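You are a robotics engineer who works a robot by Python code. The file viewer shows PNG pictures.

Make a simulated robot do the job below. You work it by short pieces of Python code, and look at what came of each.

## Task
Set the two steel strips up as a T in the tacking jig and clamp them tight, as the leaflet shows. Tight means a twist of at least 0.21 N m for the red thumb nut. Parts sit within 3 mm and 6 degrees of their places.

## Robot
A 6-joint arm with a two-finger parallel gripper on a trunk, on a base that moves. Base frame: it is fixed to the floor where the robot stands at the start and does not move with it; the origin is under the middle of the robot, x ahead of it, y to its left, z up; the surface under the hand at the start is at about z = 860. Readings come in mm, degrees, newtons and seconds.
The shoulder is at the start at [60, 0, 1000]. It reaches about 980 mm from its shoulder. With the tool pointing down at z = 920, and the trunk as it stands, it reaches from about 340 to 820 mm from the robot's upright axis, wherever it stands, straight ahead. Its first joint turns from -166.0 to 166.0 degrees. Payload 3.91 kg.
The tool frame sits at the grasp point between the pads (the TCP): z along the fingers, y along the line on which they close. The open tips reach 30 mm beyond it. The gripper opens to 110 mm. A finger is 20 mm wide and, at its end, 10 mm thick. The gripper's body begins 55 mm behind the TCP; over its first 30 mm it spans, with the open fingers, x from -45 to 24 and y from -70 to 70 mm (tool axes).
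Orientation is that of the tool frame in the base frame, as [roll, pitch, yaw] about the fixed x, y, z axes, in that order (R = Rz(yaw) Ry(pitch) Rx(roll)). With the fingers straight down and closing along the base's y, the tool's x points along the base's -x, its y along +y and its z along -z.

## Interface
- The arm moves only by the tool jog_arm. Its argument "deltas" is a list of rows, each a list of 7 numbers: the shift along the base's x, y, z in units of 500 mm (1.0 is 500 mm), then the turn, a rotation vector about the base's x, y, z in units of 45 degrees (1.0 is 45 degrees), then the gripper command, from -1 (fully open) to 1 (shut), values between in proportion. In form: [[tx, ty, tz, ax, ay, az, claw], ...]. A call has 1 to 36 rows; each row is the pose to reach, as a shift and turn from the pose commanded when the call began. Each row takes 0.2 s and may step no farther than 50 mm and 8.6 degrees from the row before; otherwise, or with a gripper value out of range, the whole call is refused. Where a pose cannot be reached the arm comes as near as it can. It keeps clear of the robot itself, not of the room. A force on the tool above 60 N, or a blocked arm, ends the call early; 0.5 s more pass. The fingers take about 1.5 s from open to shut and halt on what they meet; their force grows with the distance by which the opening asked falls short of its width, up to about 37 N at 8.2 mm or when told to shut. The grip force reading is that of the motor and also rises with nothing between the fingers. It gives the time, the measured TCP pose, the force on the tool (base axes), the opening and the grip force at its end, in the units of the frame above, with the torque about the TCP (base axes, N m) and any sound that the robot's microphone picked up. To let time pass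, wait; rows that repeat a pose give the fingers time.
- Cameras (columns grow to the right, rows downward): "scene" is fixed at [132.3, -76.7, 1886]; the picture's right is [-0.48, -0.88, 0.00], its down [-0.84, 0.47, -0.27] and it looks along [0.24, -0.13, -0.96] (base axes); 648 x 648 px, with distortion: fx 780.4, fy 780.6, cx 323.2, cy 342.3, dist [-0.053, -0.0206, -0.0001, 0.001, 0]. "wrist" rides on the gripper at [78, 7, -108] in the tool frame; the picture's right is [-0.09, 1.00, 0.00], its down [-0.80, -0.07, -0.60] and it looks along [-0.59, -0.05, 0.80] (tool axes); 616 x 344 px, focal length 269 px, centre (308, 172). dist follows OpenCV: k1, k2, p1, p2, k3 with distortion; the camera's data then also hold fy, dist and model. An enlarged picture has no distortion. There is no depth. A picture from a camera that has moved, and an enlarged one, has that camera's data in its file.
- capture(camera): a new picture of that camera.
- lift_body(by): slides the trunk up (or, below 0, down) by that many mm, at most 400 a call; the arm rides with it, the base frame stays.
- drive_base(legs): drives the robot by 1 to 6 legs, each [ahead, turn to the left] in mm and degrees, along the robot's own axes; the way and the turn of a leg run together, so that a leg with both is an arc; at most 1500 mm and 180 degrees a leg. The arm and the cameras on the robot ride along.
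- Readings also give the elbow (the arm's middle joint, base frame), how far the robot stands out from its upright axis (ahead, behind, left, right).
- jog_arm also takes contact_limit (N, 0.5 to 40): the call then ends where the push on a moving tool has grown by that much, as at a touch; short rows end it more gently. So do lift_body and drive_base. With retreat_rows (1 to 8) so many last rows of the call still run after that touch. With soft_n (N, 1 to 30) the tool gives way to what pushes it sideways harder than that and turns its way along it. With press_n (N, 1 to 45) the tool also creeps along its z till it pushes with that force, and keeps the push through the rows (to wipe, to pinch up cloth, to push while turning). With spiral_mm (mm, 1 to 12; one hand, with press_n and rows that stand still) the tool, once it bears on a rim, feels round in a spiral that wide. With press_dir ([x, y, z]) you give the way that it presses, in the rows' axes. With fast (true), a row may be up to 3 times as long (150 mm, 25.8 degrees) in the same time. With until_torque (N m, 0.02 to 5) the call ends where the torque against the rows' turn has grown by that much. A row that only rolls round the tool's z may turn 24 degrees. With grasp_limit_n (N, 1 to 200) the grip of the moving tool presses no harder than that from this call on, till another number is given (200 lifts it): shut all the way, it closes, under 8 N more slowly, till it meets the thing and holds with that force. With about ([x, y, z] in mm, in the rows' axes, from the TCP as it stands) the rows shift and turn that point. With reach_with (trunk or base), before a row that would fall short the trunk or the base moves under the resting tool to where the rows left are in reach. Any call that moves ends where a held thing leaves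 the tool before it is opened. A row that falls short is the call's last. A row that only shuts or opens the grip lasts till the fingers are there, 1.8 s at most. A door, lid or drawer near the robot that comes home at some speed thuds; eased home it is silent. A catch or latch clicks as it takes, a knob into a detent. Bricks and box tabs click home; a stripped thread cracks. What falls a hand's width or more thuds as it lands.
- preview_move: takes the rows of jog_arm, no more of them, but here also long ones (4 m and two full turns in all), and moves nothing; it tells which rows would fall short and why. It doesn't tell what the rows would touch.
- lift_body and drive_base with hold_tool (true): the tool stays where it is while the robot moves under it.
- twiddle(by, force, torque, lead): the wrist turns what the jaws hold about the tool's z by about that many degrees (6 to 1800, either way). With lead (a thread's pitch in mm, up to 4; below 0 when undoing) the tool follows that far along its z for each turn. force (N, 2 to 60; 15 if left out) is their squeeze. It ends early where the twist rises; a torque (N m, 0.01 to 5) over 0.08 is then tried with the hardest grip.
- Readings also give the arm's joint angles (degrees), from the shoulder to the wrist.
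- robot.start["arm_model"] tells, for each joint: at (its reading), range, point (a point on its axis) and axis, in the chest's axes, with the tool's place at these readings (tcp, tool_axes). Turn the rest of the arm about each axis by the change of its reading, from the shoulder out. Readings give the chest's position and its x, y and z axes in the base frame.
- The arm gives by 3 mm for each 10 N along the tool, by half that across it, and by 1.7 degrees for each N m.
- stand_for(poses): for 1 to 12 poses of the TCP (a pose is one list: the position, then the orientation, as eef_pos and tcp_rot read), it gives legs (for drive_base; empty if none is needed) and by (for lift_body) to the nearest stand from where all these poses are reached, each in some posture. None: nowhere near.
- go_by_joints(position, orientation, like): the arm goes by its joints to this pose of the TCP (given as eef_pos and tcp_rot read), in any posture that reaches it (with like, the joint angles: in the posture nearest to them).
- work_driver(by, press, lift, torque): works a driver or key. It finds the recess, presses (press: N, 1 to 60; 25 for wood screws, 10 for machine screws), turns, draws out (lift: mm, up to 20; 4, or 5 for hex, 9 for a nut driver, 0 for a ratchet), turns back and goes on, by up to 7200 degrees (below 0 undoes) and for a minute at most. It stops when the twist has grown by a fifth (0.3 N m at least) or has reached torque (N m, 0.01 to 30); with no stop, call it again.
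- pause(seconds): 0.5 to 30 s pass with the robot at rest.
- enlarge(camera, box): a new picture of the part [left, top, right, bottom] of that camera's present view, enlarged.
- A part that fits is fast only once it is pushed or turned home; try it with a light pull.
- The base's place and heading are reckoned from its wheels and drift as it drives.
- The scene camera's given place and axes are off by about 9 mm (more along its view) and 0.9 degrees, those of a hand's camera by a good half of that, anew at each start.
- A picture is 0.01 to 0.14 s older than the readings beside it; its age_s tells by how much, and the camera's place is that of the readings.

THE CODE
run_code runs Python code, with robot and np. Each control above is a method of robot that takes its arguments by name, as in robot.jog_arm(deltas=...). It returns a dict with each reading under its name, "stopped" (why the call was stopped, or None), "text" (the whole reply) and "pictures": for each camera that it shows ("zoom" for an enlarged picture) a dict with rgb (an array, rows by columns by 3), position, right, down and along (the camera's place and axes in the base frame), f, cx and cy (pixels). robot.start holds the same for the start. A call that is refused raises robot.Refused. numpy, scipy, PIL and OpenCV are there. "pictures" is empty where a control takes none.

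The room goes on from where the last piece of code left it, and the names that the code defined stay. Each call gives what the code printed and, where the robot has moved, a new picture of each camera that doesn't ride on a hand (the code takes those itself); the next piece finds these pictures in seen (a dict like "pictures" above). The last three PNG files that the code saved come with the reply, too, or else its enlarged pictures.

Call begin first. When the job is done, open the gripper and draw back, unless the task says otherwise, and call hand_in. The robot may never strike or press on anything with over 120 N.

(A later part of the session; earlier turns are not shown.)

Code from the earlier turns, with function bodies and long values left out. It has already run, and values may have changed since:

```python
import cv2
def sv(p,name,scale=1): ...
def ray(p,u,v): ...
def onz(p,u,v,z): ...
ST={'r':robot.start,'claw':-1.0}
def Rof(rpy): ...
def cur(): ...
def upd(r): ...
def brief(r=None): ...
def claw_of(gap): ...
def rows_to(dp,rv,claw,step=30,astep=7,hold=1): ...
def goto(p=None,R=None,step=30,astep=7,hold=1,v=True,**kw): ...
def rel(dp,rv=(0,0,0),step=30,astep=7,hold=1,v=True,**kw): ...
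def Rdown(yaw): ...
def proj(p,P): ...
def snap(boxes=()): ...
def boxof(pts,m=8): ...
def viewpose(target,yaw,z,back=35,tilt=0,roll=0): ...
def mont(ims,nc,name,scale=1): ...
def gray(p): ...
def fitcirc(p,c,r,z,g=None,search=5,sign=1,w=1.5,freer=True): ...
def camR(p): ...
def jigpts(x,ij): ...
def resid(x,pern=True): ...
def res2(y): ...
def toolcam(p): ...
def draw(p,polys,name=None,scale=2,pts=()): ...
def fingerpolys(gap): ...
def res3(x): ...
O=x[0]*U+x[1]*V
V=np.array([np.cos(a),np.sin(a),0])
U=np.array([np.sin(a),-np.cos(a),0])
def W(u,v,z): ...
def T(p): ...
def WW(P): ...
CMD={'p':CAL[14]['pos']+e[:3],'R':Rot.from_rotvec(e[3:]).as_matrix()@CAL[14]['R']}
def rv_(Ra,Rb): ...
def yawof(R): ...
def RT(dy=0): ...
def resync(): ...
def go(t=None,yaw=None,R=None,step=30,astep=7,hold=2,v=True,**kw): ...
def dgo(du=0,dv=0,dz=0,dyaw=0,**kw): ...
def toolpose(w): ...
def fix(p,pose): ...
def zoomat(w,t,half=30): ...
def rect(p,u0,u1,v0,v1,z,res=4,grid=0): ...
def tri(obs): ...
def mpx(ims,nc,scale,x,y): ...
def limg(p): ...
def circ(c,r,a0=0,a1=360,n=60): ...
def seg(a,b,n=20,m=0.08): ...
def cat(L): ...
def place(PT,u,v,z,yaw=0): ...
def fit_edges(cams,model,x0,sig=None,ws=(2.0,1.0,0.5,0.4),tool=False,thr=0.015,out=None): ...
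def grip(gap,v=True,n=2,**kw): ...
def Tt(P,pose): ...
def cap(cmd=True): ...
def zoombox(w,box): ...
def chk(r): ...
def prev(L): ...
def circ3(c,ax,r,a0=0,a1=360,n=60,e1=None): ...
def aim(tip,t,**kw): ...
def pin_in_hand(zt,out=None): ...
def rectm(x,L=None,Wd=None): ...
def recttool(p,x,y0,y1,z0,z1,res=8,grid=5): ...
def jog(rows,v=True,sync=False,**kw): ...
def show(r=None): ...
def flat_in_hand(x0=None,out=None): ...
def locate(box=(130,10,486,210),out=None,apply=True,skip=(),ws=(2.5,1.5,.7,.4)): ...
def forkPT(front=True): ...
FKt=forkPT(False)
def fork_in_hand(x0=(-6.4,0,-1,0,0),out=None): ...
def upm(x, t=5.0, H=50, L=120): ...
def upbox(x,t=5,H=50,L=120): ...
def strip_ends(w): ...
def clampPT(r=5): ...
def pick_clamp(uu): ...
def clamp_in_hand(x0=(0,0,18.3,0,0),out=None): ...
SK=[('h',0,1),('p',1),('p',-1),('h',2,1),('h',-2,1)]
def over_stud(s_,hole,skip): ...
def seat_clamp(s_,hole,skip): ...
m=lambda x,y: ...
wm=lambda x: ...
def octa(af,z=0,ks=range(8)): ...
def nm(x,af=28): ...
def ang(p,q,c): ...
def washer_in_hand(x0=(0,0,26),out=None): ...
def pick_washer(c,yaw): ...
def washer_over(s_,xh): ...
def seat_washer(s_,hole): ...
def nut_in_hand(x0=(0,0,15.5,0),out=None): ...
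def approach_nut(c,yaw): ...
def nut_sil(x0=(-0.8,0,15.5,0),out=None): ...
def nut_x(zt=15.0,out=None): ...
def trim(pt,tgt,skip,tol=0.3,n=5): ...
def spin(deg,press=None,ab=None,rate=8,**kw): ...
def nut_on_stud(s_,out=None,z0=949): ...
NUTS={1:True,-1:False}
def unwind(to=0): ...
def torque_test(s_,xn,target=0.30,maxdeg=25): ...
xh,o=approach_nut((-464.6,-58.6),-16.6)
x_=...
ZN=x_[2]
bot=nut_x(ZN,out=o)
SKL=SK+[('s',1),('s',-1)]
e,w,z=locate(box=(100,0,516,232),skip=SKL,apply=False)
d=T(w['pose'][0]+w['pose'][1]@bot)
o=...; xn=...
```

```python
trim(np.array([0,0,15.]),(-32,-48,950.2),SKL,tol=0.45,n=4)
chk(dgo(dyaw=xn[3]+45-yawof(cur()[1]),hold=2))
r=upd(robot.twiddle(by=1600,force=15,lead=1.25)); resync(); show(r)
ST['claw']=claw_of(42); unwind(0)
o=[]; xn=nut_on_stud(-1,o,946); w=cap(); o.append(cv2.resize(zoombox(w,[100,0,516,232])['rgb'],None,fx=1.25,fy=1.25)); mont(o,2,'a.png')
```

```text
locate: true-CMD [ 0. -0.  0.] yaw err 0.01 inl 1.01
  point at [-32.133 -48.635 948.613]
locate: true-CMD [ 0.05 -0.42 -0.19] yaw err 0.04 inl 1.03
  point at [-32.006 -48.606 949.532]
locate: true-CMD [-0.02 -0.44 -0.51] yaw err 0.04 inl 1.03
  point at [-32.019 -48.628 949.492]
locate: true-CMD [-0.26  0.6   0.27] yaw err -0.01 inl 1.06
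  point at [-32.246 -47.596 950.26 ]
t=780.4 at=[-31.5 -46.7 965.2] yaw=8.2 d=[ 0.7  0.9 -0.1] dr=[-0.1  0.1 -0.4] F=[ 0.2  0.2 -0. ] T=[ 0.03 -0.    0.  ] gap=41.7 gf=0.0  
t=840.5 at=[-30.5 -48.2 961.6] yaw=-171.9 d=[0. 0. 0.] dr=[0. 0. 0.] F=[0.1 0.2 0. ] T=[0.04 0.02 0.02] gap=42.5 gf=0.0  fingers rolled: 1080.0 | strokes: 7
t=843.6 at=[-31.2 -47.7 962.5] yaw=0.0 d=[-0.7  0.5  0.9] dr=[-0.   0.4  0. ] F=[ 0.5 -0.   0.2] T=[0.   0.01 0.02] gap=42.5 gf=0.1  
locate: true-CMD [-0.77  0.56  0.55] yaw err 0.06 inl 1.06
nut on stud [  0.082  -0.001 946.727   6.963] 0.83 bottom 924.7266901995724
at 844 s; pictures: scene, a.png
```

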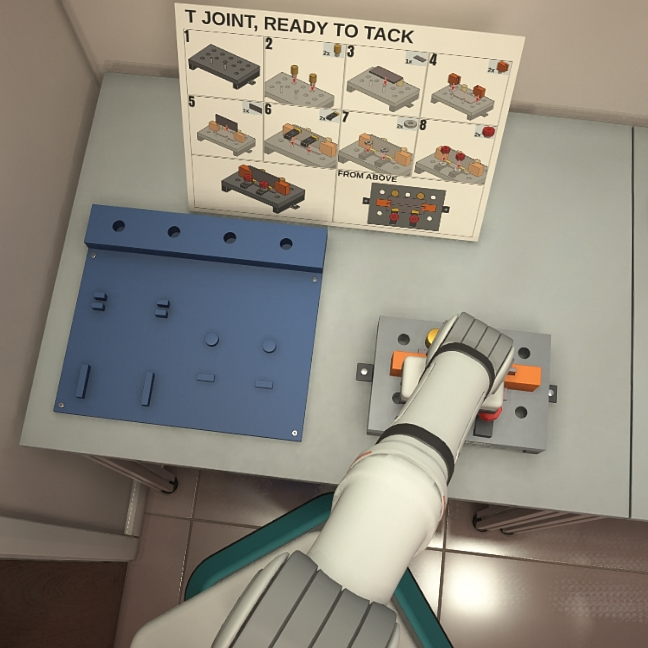

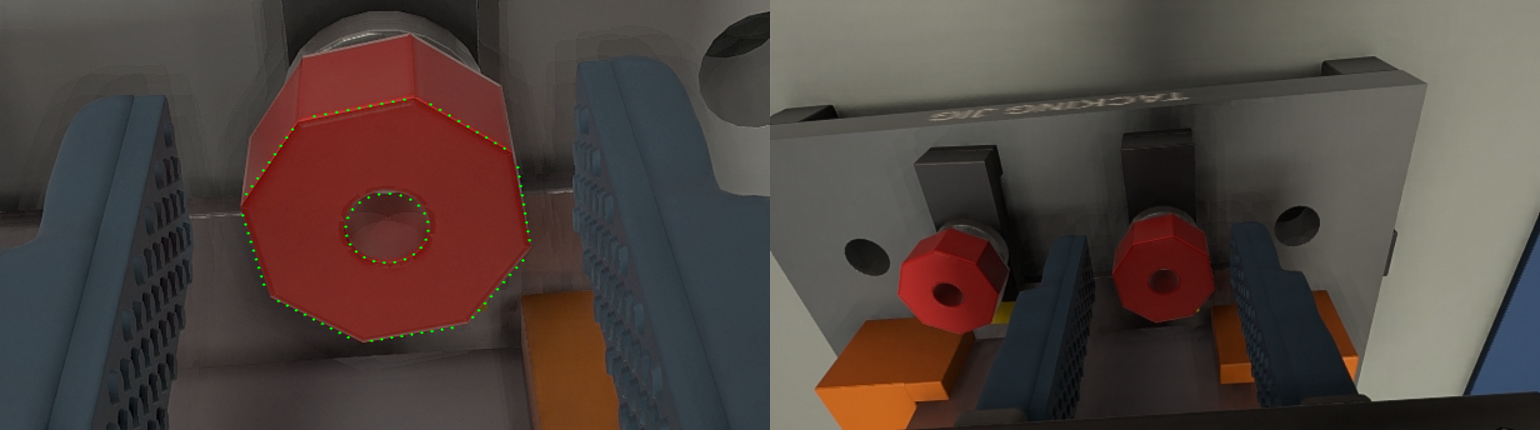

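```python
trim(np.array([0,0,15.]),(-32,-48,946.7),SKL,tol=0.5,n=3)
chk(dgo(dyaw=xn[3]-yawof(cur()[1]),hold=2))
r=upd(robot.twiddle(by=540,force=15,lead=1.25)); resync(); show(r)
ST['claw']=claw_of(42); unwind(0)
o=[]; xn=nut_on_stud(-1,o,946); w=cap(); o.append(cv2.resize(zoombox(w,[100,0,516,232])['rgb'],None,fx=1.25,fy=1.25)); mont(o,2,'a.png')
```

```text
locate: true-CMD [-0.  0.  0.] yaw err 0.06 inl 1.06
  point at [-31.127 -47.477 947.154]
locate: true-CMD [-0.3   0.41  0.23] yaw err 0.01 inl 1.03
  point at [-32.285 -47.572 946.93 ]
locate: true-CMD [-0.09  0.27  0.17] yaw err 0.03 inl 1.03
  point at [-32.19  -47.598 946.939]
t=846.4 at=[-32.6 -48.1 960.9] yaw=7.2 d=[-0.3 -0.4 -1. ] dr=[0.1 0.3 0.2] F=[-0.2  0.5 -0.2] T=[-0.01  0.   -0.02] gap=42.5 gf=0.1  
t=887.3 at=[-32.6 -47.7 959.3] yaw=71.2 d=[0. 0. 0.] dr=[0. 0. 0.] F=[ 0.2 -0.1  0.1] T=[-0.   -0.01  0.02] gap=42.7 gf=0.0 STOP it turns too hard, or the strokes slip, at about 0.36 N m fingers rolled: 295.0 | strokes: 6 | stopped: it turns too hard, or the strokes slip, at about 0.36 N m
t=889.0 at=[-32.7 -48.  959.4] yaw=-0.1 d=[-0.  -0.3  0.1] dr=[ 0.1 -0.  -0.1] F=[0.  0.1 0.2] T=[ 0.01 -0.02 -0.02] gap=42.7 gf=0.0  
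locate: true-CMD [ 0.13 -0.24  0.83] yaw err -0.08 inl 1.0
nut on stud [ -0.074   0.006 945.82   24.637] 0.91 bottom 923.8196552412038
at 889 s; pictures: scene, a.png
```

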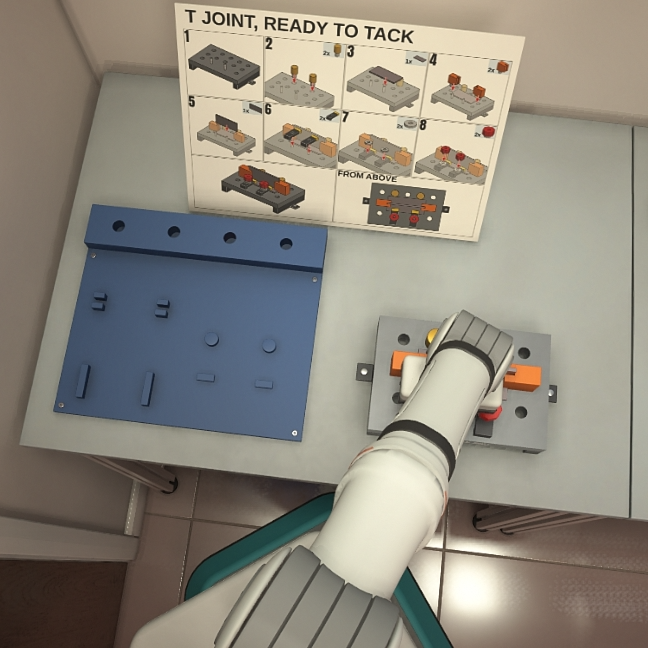

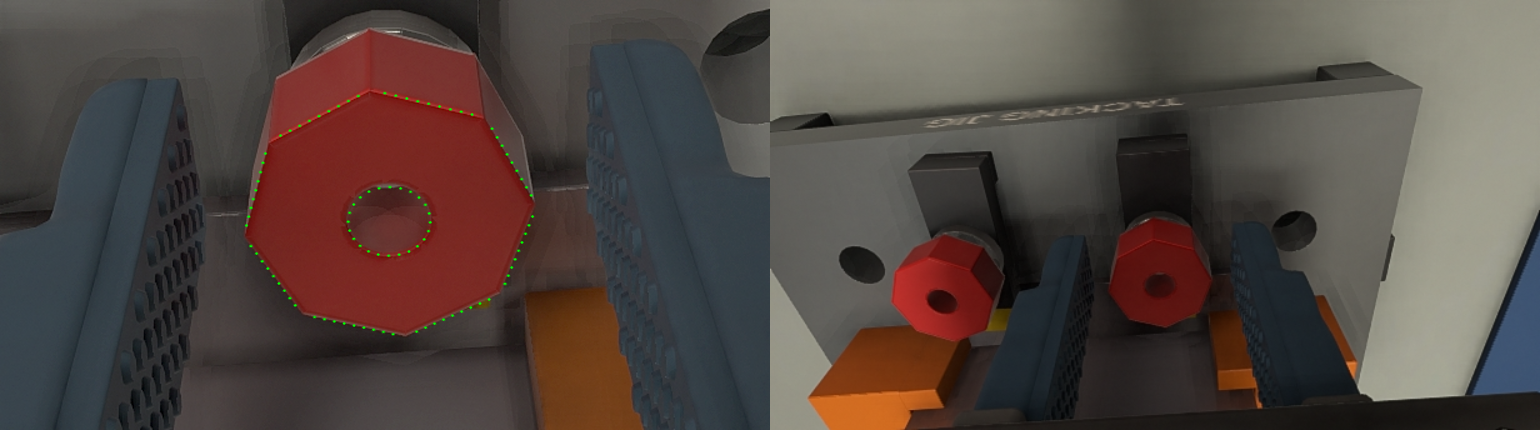

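```python
trim(np.array([0,0,15.]),(-32,-48,945.7),SKL,tol=0.5,n=3)
chk(dgo(dyaw=xn[3]-yawof(cur()[1]),hold=2))
grip(0,grasp_limit_n=200)
known=('clock','eef_pos','tcp_rot','contact_force','ft_torque','finger_gap','finger_force','joint angles','elbow','trunk travel','robot x','stands out','chest','joints allow','mean force')
ex=lambda r:[l for l in r['text'].split('\n') if not l.startswith(known)]
for k in range(45):
    r=dgo(dyaw=-1,hold=2,v=False); r2=upd(robot.pause(seconds=1.0))
    print(k+1,'yaw %.1f'%yawof(cur()[1]),r['ft_torque'][2],r2['ft_torque'][2],r2['finger_gap'],r['stopped'] or '',*ex(r),*ex(r2))
    if r2['ft_torque'][2]>=0.29 or r['stopped']: break
print('held',[upd(robot.pause(seconds=0.7))['ft_torque'][2] for _ in range(4)]); show()
grip(42); o=[]; xnL=nut_on_stud(-1,o,945.6); mont(o,2,'a.png')
```

```text
locate: true-CMD [-0.    0.01 -0.  ] yaw err -0.08 inl 0.99
  point at [-32.448 -48.037 945.128]
t=890.3 at=[-32.7 -48.1 959.8] yaw=24.8 d=[-0.3 -0.1 -0.3] dr=[0.  0.1 0.1] F=[0.  0.2 0.2] T=[-0.01  0.    0.05] gap=42.7 gf=0.0  
t=891.3 at=[-32.3 -47.8 959.7] yaw=24.8 d=[ 0.2  0.2 -0.4] dr=[0.1 0.  0.1] F=[0.9 0.3 0.1] T=[ 0.02 -0.03  0.03] gap=26.6 gf=37.0  
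1 yaw 23.8 0.17 0.12 26.6 
2 yaw 22.7 0.18 0.12 26.6 
3 yaw 21.6 0.26 0.08 26.6 
4 yaw 20.8 0.22 0.13 26.6 
5 yaw 19.7 0.26 0.08 26.6 
6 yaw 18.8 0.2 0.12 26.6 
7 yaw 17.8 0.2 0.14 26.6 
8 yaw 16.7 0.29 0.1 26.6 
9 yaw 15.9 0.22 0.12 26.6 
10 yaw 14.9 0.22 0.1 26.6 
11 yaw 13.9 0.22 0.14 26.6 
12 yaw 12.8 0.23 0.12 26.6 
13 yaw 11.8 0.23 0.12 26.6 
14 yaw 10.7 0.24 0.1 26.6 
15 yaw 9.8 0.2 0.11 26.6 
16 yaw 8.7 0.24 0.16 26.6 
17 yaw 7.9 0.21 0.11 26.6 
18 yaw 6.8 0.23 0.09 26.6 
19 yaw 5.9 0.26 0.11 26.6 
20 yaw 4.9 0.21 0.13 26.6 
21 yaw 3.7 0.28 0.12 26.6 
22 yaw 2.9 0.23 0.12 26.6 
23 yaw 1.7 0.25 0.14 26.6 
24 yaw 0.8 0.23 0.19 26.6 
25 yaw -0.3 0.24 0.13 26.6 
26 yaw -1.0 0.22 0.17 26.6 
27 yaw -2.2 0.26 0.11 26.6 
28 yaw -3.2 0.28 0.12 26.6 
29 yaw -4.3 0.26 0.11 26.6 
30 yaw -5.0 0.24 0.07 26.6 
31 yaw -6.1 0.25 0.1 26.6 
32 yaw -7.2 0.3 0.1 26.6 
33 yaw -8.2 0.3 0.12 26.6 
34 yaw -9.2 0.33 0.14 26.6 
35 yaw -10.3 0.26 0.12 26.6 
36 yaw -11.3 0.27 0.1 26.6 
37 yaw -12.3 0.27 0.14 26.6 
38 yaw -13.0 0.26 0.11 26.6 
39 yaw -14.2 0.2 0.11 26.6 
40 yaw -15.2 0.28 0.16 26.6 
41 yaw -16.2 0.29 0.15 26.6 
42 yaw -17.2 0.26 0.17 26.6 
43 yaw -18.2 0.32 0.15 26.6 
44 yaw -19.3 0.3 0.16 26.6 
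45 yaw -20.3 0.29 0.14 26.6 
held [0.11, 0.14, 0.13, 0.11]
t=970.7 at=[-32.1 -47.7 959.6] yaw=-20.3 d=[ 0.4  0.2 -0.5] dr=[ 0. -0.  0.] F=[0.6 0.2 0.9] T=[-0.02 -0.02  0.11] gap=26.6 gf=37.0  
t=971.7 at=[-32.2 -47.8 959.4] yaw=-20.2 d=[ 0.3  0.2 -0.7] dr=[-0.  -0.   0.1] F=[-0.1  0.   0. ] T=[-0.01  0.03 -0.02] gap=41.6 gf=0.2  
locate: true-CMD [0.56 0.1  0.18] yaw err 0.02 inl 0.93
nut on stud [ -0.03    0.004 945.634  25.255] 0.8 bottom 923.6338161124607
at 972 s; pictures: scene, a.png
```

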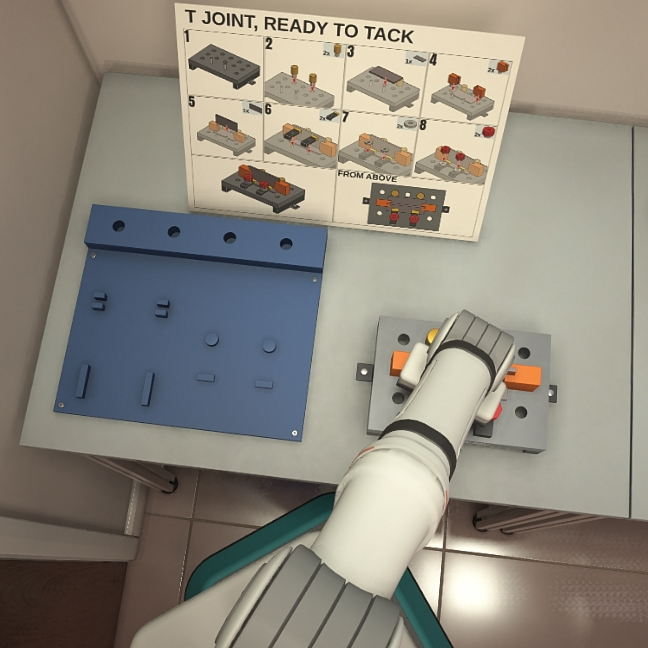

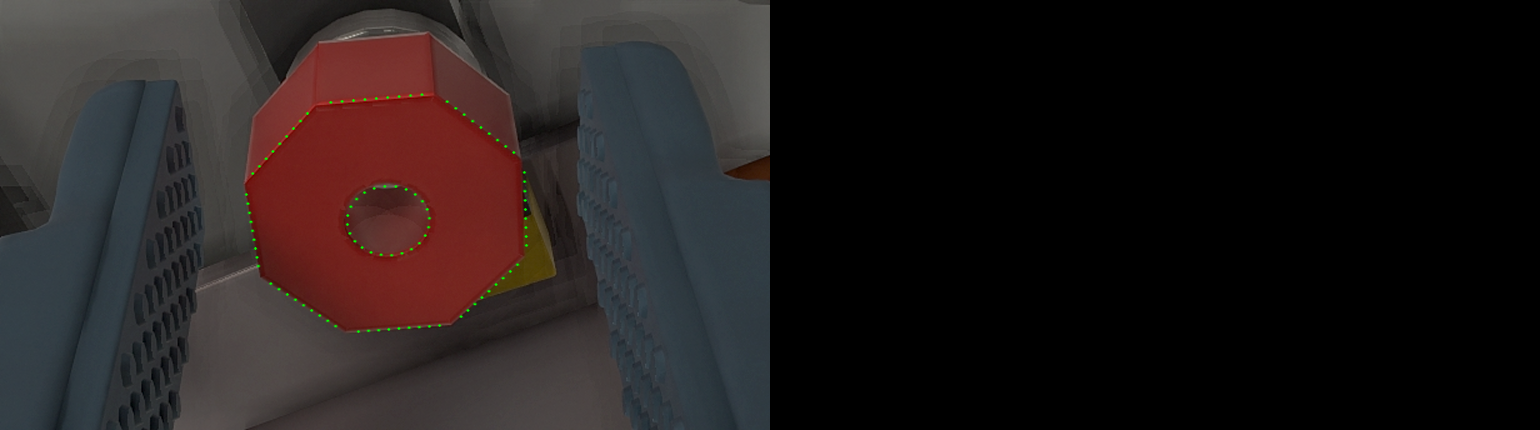

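```python
chk(dgo(dyaw=xnL[3]-yawof(cur()[1]),hold=2))
grip(0)
for k in range(60):
    r=dgo(dyaw=-1,hold=2,v=False); r2=upd(robot.pause(seconds=1.0))
    print(k+1,'%.1f'%yawof(cur()[1]),r['ft_torque'][2],r2['ft_torque'][2],r2['finger_gap'],r['stopped'] or '',*ex(r),*ex(r2),end=' | ')
    if r2['ft_torque'][2]>=0.29 or r['stopped']: break
print('\nheld',[upd(robot.pause(seconds=0.7))['ft_torque'][2] for _ in range(4)]); show()
grip(42); unwind(0); o=[]; xnL=nut_on_stud(-1,o,945.6); w=cap(); o.append(cv2.resize(zoombox(w,[100,0,516,232])['rgb'],None,fx=1.25,fy=1.25)); mont(o,2,'a.png')
```

```text
t=973.6 at=[-32.8 -47.8 959.2] yaw=25.0 d=[-0.9  0.1 -1.1] dr=[-0.1  0.2 -0.1] F=[-0.5  0.  -0. ] T=[-0.01 -0.01  0.01] gap=41.6 gf=0.1  
t=974.6 at=[-32.4 -47.6 959.2] yaw=25.0 d=[-0.4  0.3 -1.1] dr=[ 0.  -0.  -0.1] F=[ 0.8  0.3 -0.1] T=[ 0.03 -0.05  0.03] gap=26.5 gf=36.7  
1 24.1 0.17 0.09 26.5  | 2 23.2 0.27 0.16 26.5  | 3 22.3 0.33 0.14 26.5  | 4 21.4 0.26 0.14 26.5  | 5 20.1 0.34 0.12 26.5  | 6 19.3 0.25 0.14 26.5  | 7 18.3 0.27 0.17 26.5  | 8 17.2 0.31 0.15 26.5  | 9 16.3 0.3 0.12 26.5  | 10 15.3 0.3 0.11 26.5  | 11 14.4 0.3 0.18 26.5  | 12 13.3 0.28 0.13 26.5  | 13 12.3 0.15 0.11 26.5  | 14 11.3 0.33 0.14 26.5  | 15 10.3 0.32 0.15 26.5  | 16 9.3 0.18 0.15 26.5  | 17 8.3 0.31 0.21 26.5  | 18 7.3 0.29 0.17 26.5  | 19 6.3 0.33 0.16 26.5  | 20 5.3 0.34 0.14 26.5  | 21 4.3 0.32 0.17 26.5  | 22 3.3 0.36 0.12 26.5  | 23 2.3 0.32 0.21 26.5  | 24 1.4 0.36 0.23 26.5  | 25 1.0 0.62 0.65 26.5  | 
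held [0.6, 0.6, 0.59, 0.58]
t=1020.9 at=[-32.1 -47.6 959.9] yaw=0.9 d=[-0.2  0.3 -0.4] dr=[-0.1  0.1  0.8] F=[ 0.6 -0.8  0. ] T=[-0.01  0.04  0.58] gap=26.5 gf=36.2  
t=1022.5 at=[-32.1 -47.6 960.3] yaw=-0.2 d=[-0.2  0.3 -0. ] dr=[-0.1  0.2 -0.3] F=[-0.  -0.1 -1.1] T=[-0.01  0.    0.01] gap=41.7 gf=0.0  
t=1023.4 at=[-32.1 -47.6 960.4] yaw=-0.2 d=[-0.2  0.3  0.1] dr=[-0.1  0.2 -0.2] F=[ 0.1  0.  -0. ] T=[-0.01  0.01  0.  ] gap=41.7 gf=0.1  
locate: true-CMD [-0.04  0.44  0.19] yaw err 0.05 inl 1.01
nut on stud [ -0.004   0.006 945.784   3.002] 0.8 bottom 923.7841760854213
at 1023 s; pictures: scene, a.png
```

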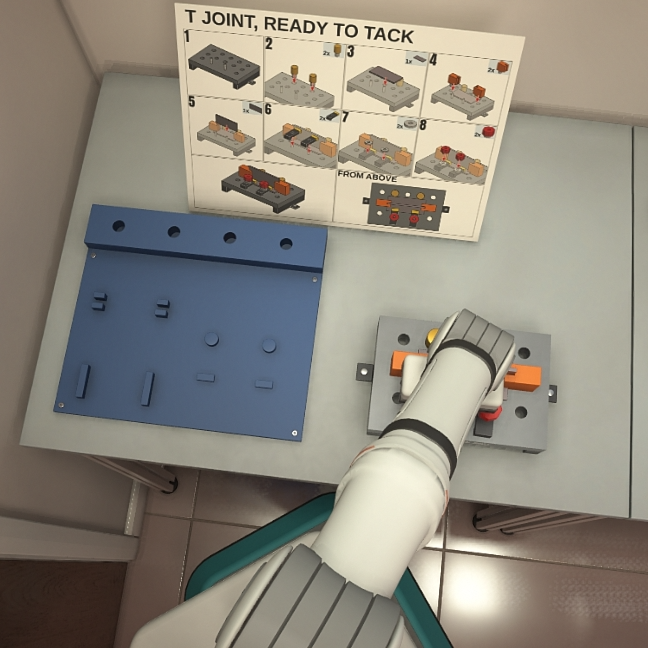

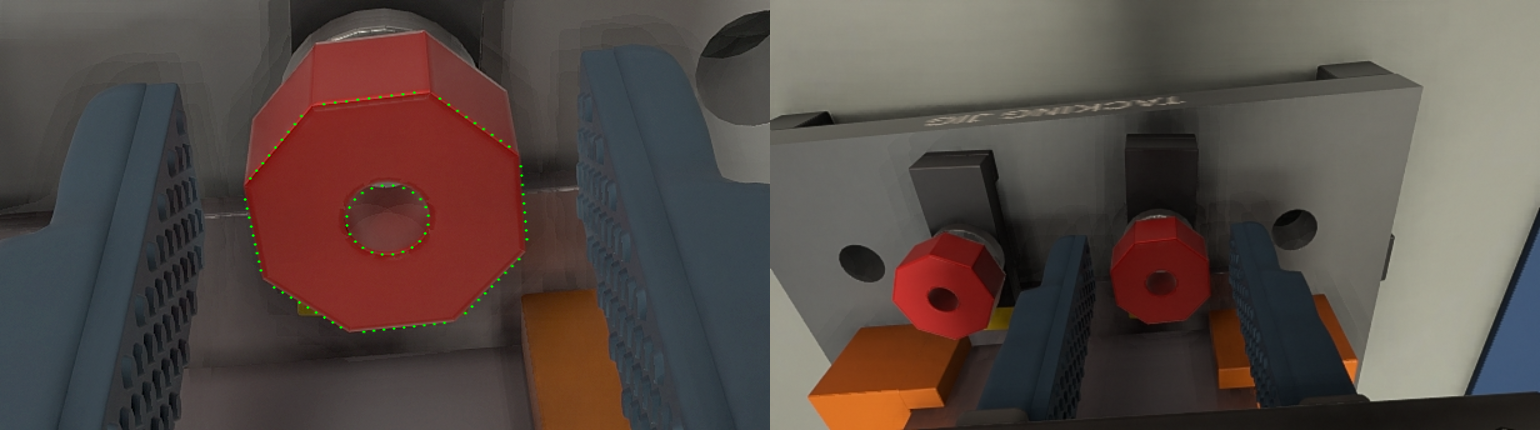

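```python
chk(dgo(dz=40,step=8)); grip(110)
chk(go((0,-25,1005),0,hold=3)); o=[]
e,w,z=locate(box=(100,0,516,232),skip=SKL)
def clamp_fit(w,s_,out=None):
    z=zoomat(w,(32*s_,-48,919),40)
    P=cat([seg((-11,-29.7,0),(11,-29.7,0),14,.12),seg((-11,-30,0),(-11,-12,0),14,.05),seg((11,-30,0),(11,-12,0),14,.05),seg((-11,32,0),(11,32,0),10,.12)])
    best=None
    for ya in(-8,-5,-2,1):
        oo=[]; x,inl=fit_edges([z],lambda x:place(P,x[0],x[1],918.8,x[2]),[32*s_,-47.7,ya],sig=[.3,1,10],ws=(1,.6,.4),out=oo)
        if best is None or inl>best[1]: best=(x,inl,oo)
    print('clamp',s_,best[:2]); 
    if out is not None: out+=best[2]
    return best[0]
for s_ in(-1,1): clamp_fit(w,s_,o)
z=zoomat(w,(0,-45,919),50); o.append(rect(z,-77,77,-90,-4,919,5,10))
chk(go((0,15,1010),0,hold=3)); e,w,z=locate(box=(100,0,516,232),skip=[('s',1),('s',-1)]); z=zoomat(w,(0,-25,919),50); o.append(rect(z,-77,77,-70,16,919,5,10))
mont(o,2,'a.png')
```

```text
t=1024.9 at=[ -30.8  -49.2 1001.2] yaw=-0.2 d=[ 1.1 -1.7  0.7] dr=[-0.1  0.2 -0.2] F=[-0.3 -0.6  0.3] T=[-0.02 -0.03 -0.01] gap=41.7 gf=0.0  
t=1026.5 at=[ -31.8  -47.6 1000.9] yaw=-0.2 d=[ 0.1 -0.2  0.4] dr=[-0.1  0.2 -0.2] F=[-0.1 -0.  -0. ] T=[-0.05  0.02  0.01] gap=109.8 gf=0.0  
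t=1027.6 at=[   0.3  -24.8 1004.3] yaw=-0.1 d=[ 0.3  0.2 -0.7] dr=[ 0.   0.1 -0.1] F=[0.1 0.  0.1] T=[ 0.01 -0.01  0.03] gap=109.8 gf=0.1  
locate: true-CMD [-0.84 -0.64 -0.3 ] yaw err -0.02 inl 1.06
clamp -1 (array([-32.283, -47.982,  -4.896]), np.float64(0.79))
clamp 1 (array([ 32.123, -48.243,  -2.552]), np.float64(0.79))
t=1028.7 at=[   0.1   14.8 1011.2] yaw=-0.1 d=[ 0.1 -0.2  1.2] dr=[ 0.   0.1 -0.1] F=[-0.   0.7 -0.3] T=[-0.    0.02  0.  ] gap=109.8 gf=0.1  
locate: true-CMD [-0.    0.11  0.78] yaw err 0.03 inl 0.75
at 1029 s; pictures: scene, a.png
```

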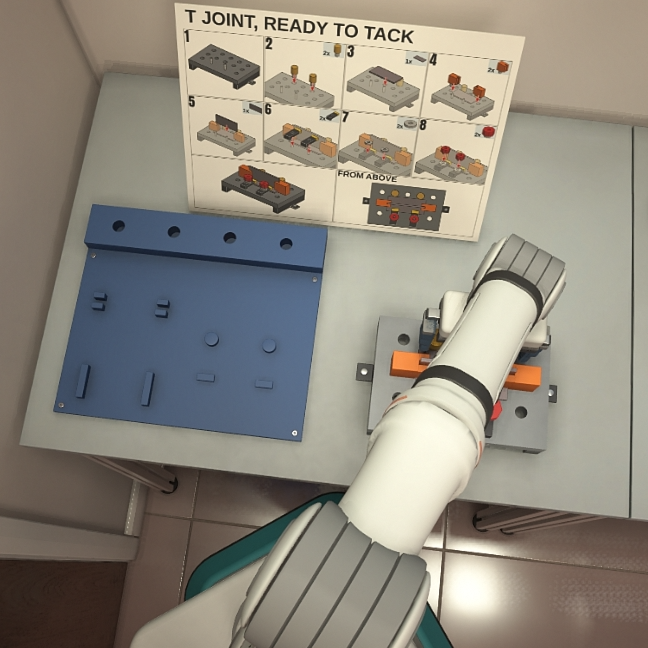

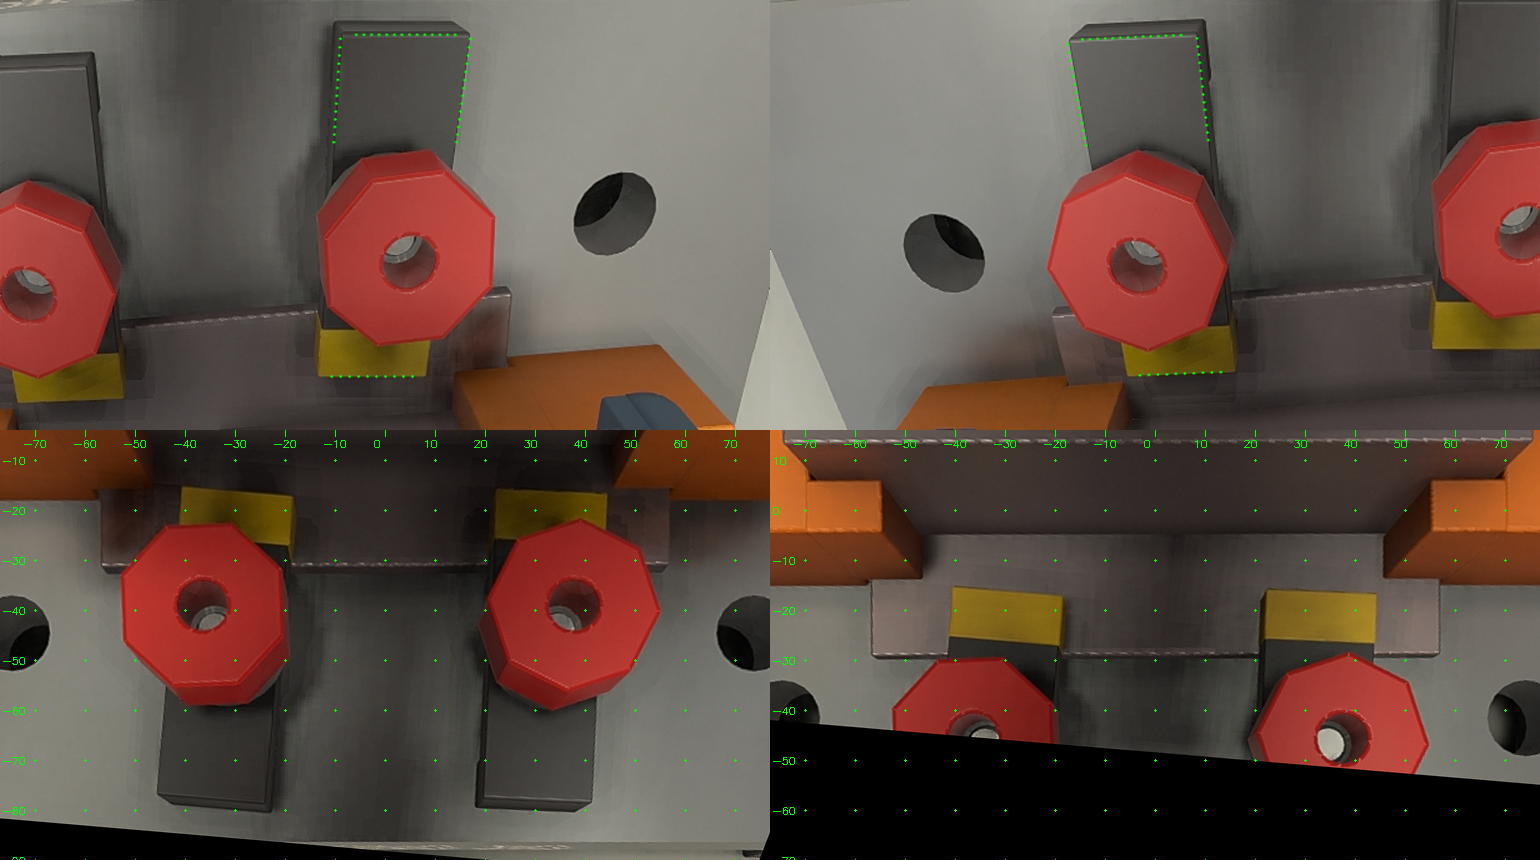

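```python
chk(go((32,-48,1000),0)); grip(42)
chk(go((32,-48,960.6),0,step=6,contact_limit=4))
xr=nut_on_stud(1,None,945.6)
trim(np.array([0,0,15.]),(32,-48,945.6),SKL,tol=0.5,n=3)
ya=(xr[3]+22.5)%45-22.5
chk(dgo(dyaw=ya-yawof(cur()[1]),hold=2))
grip(0)
if ST['r']['ft_torque'][2]<0.28:
  for k in range(8):
    r=dgo(dyaw=-0.4,hold=2,v=False); r2=upd(robot.pause(seconds=1.0))
    print(k+1,'%.1f'%yawof(cur()[1]),r['ft_torque'][2],r2['ft_torque'][2],r2['finger_gap'],r['stopped'] or '',*ex(r),*ex(r2))
    if r2['ft_torque'][2]>=0.28 or r['stopped']: break
print('held',[upd(robot.pause(seconds=0.7))['ft_torque'][2] for _ in range(4)])
grip(42); unwind(0); o=[]; xr2=nut_on_stud(1,o,945.6)
chk(dgo(dz=45,step=8)); grip(110); mont(o,2,'a.png')
```

```text
t=1029.9 at=[ 32.9 -47.5 998.4] yaw=-0.1 d=[ 0.9  0.5 -1.6] dr=[ 0.   0.2 -0.1] F=[ 0.  -0.8  0.1] T=[-0.01  0.    0.01] gap=109.8 gf=0.1  
t=1031.2 at=[ 33.  -47.7 999.3] yaw=-0.1 d=[ 1.   0.3 -0.7] dr=[ 0.   0.1 -0.1] F=[ 0.1  0.1 -0.1] T=[0.02 0.   0.  ] gap=41.6 gf=0.0  
t=1033.4 at=[ 32.5 -47.5 959.4] yaw=-0.1 d=[ 0.5  0.5 -1.2] dr=[ 0.   0.1 -0.1] F=[-0.1 -0.  -0.2] T=[ 0.   -0.06  0.01] gap=41.6 gf=0.1  
locate: true-CMD [ 0.23 -0.19 -0.07] yaw err 0.04 inl 0.96
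nut on stud [ -0.087   0.005 945.803  17.925] 0.75 bottom 923.8027843291358
locate: true-CMD [-0.01  0.   -0.  ] yaw err 0.04 inl 0.96
  point at [ 32.189 -48.186 945.526]
t=1034.5 at=[ 31.7 -48.5 959.4] yaw=17.9 d=[-0.5 -0.3 -1.1] dr=[-0.1  0.2 -0. ] F=[-0.2  0.2 -0.4] T=[-0.02  0.02  0.02] gap=41.6 gf=0.1  
t=1035.5 at=[ 31.4 -48.6 959.3] yaw=17.9 d=[-0.8 -0.4 -1.2] dr=[-0.1  0.2 -0. ] F=[-0.7 -0.3  0.2] T=[ 0.02 -0.01 -0.02] gap=26.7 gf=37.4  
1 17.8 0.19 0.16 26.7 
2 17.8 0.29 0.29 26.7 
held [0.26, 0.23, 0.29, 0.28]
t=1042.5 at=[ 32.5 -48.5 960.3] yaw=17.1 d=[ 0.2 -0.3 -0.2] dr=[-0.1  0.2 -0. ] F=[-0.4 -0.2 -1.1] T=[-0.02 -0.01  0.  ] gap=41.7 gf=0.0  
t=1043.6 at=[ 32.6 -47.3 960.8] yaw=-0.4 d=[0.4 0.8 0.3] dr=[ 0.   0.1 -0.4] F=[-0.1  0.  -0.2] T=[0.   0.   0.01] gap=41.7 gf=0.1  
locate: true-CMD [-0.11  0.05 -1.03] yaw err -0.01 inl 0.96
nut on stud [ -0.111   0.005 945.78  -27.373] 0.77 bottom 923.7799011798787
t=1045.3 at=[  32.   -48.4 1004.9] yaw=-0.3 d=[-0.1 -0.2  0.4] dr=[ 0.   0.1 -0.3] F=[0.  0.3 0.3] T=[-0.01  0.01  0.  ] gap=41.7 gf=0.0  
t=1046.9 at=[  32.1  -48.5 1004.4] yaw=-0.3 d=[-0.  -0.3 -0.1] dr=[ 0.   0.1 -0.3] F=[ 0.2 -0.1 -0. ] T=[0. 0. 0.] gap=110.0 gf=0.1
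at 1047 s; pictures: scene, a.png
```

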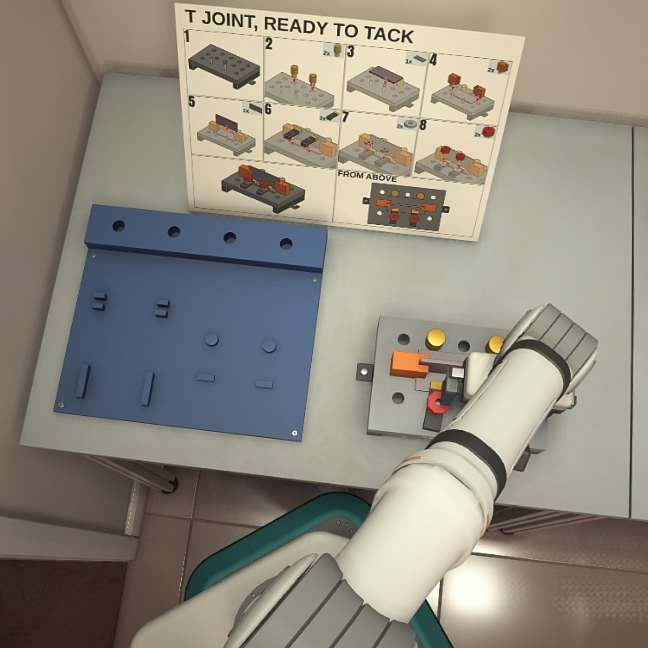

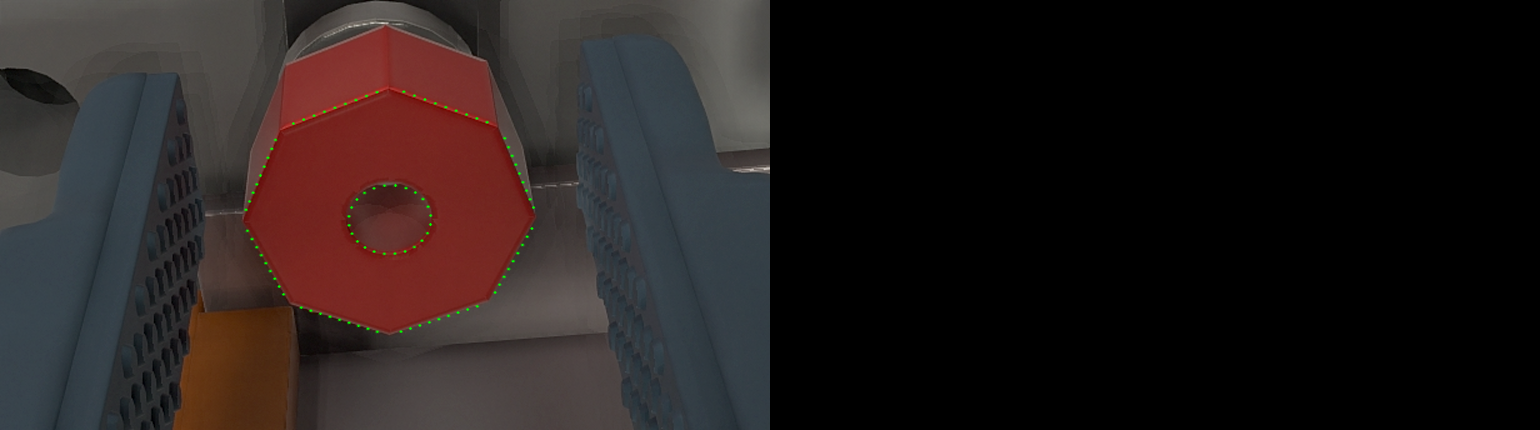

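```python
o=[]
for s_ in(-1,1):
    chk(go((32*s_,-20,1005),0,hold=3)); e,w,z=locate(box=(100,0,516,232),skip=SKL); clamp_fit(w,s_,o)
chk(go((0,-5,1020),0,hold=3)); e,w,z=locate(box=(100,0,516,232),skip=[('s',1),('s',-1),('h',0,1)]); z=zoomat(w,(0,0,935),50)
print('upright',fit_edges([z],lambda x:upm([x[0],x[1],959,x[2]],4.8),[-0.6,0.4,0],ws=(1.5,1,.6,.4),out=o))
P=cat([seg((-60,-27.5,0),(-45,-27.5,0),8),seg((-17,-27.5,0),(17,-27.5,0),14),seg((47,-27.5,0),(60,-27.5,0),8),seg((-60,-27,0),(-60,-15,0),8),seg((60,-27,0),(60,-15,0),8)])
print('flat',fit_edges([z],lambda x:place(P,x[0],x[1],909,x[2]),[-0.2,0.4,0],ws=(1.2,.8,.5),out=o))
for s_ in(-1,1):
    z=zoomat(w,(68*s_,0,935),25); print('fork',s_,fit_edges([z],lambda x:place(FKt,x[0],x[1],943.6,x[2]),[80.4*s_,0,90+90*s_],sig=[3,3,3],ws=(1.5,1,.6,.4)))
mont(o,2,'a.png')
chk(go((0,-20,1080),0)); chk(go((-300,-40,1120),0))
sv(robot.enlarge(camera='scene',box=[350,285,570,485])['pictures']['zoom'],'b.png',1.5)
```

```text
t=1048.2 at=[ -30.9  -20.5 1004.9] yaw=-0.3 d=[ 1.1 -0.5 -0.1] dr=[ 0.   0.1 -0.3] F=[-0.5  0.1 -0.2] T=[0.02 0.   0.  ] gap=110.0 gf=0.1  
locate: true-CMD [-0.17 -0.72 -0.24] yaw err 0.06 inl 1.06
clamp -1 (array([-32.243, -48.443,  -5.013]), np.float64(0.87))
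t=1049.5 at=[  32.6  -19.3 1004.7] yaw=-0.3 d=[ 0.6  0.7 -0.3] dr=[ 0.   0.2 -0.3] F=[ 0.7 -0.2  0.1] T=[-0.   -0.03  0.  ] gap=110.0 gf=0.1  
locate: true-CMD [ 0.32  0.63 -0.29] yaw err 0.01 inl 1.06
clamp 1 (array([ 31.919, -48.068,  -2.315]), np.float64(0.88))
t=1050.6 at=[   1.7   -5.  1020.9] yaw=-0.3 d=[1.7 0.  0.9] dr=[ 0.   0.1 -0.3] F=[-0.   0.  -0.1] T=[0.01 0.03 0.03] gap=110.0 gf=0.1  
locate: true-CMD [ 0.34 -0.13  0.97] yaw err 0.05 inl 0.71
upright (array([-0.091,  0.203,  0.173]), np.float64(0.86))
flat (array([-0.284,  0.254,  0.205]), np.float64(0.78))
fork -1 (array([-80.534,   0.462,  -0.549]), np.float64(0.61))
fork 1 (array([ 80.33 ,   0.655, 180.72 ]), np.float64(0.61))
t=1051.7 at=[   0.3  -20.  1080.3] yaw=-0.3 d=[0.3 0.  0.3] dr=[ 0.1  0.1 -0.3] F=[ 0.2 -0.4  0.3] T=[ 0.01 -0.02  0.01] gap=110.0 gf=0.0  
t=1054.4 at=[-300.8  -39.3 1120.1] yaw=-0.3 d=[-0.8  0.7  0.1] dr=[-0.   0.  -0.3] F=[-1.  -0.5  0. ] T=[-0.    0.04  0.02] gap=110.0 gf=0.1
at 1054 s; pictures: scene, a.png, b.png
```

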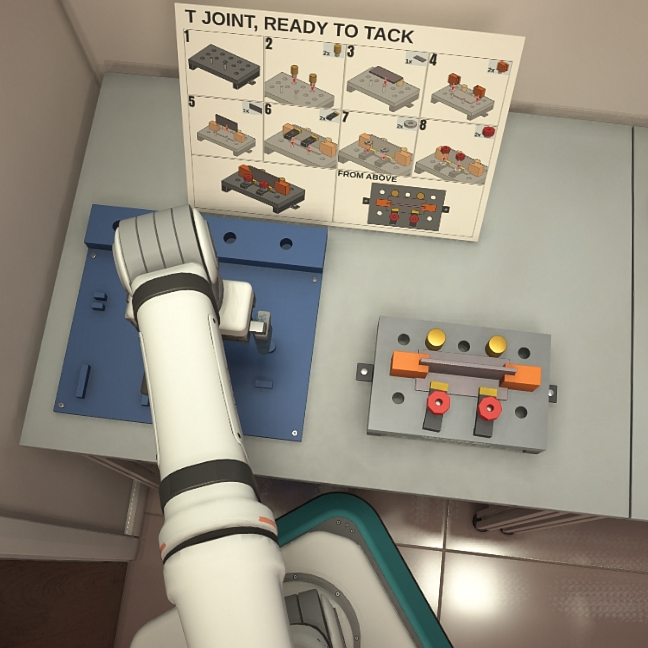

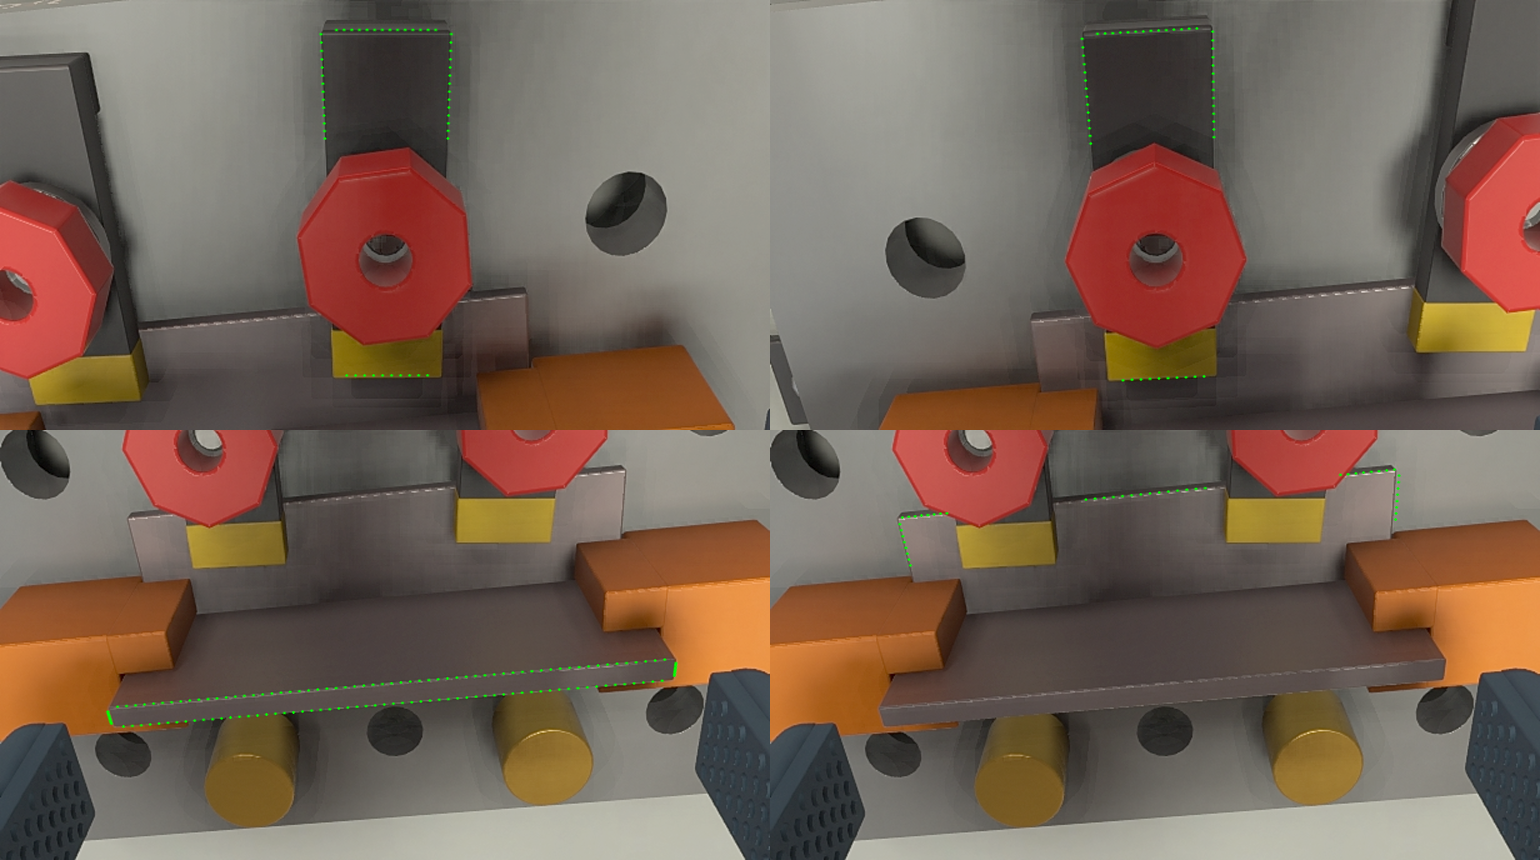

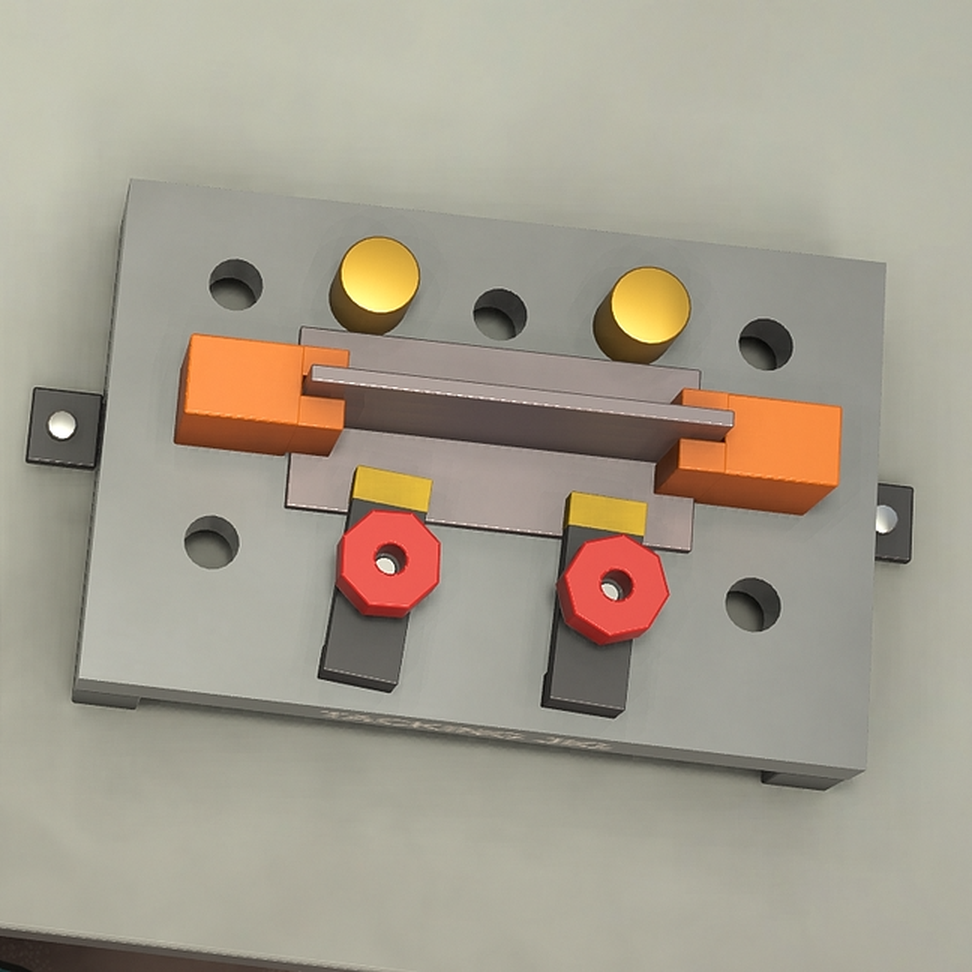

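Request:
hand_in()

```text
Handed in.
```

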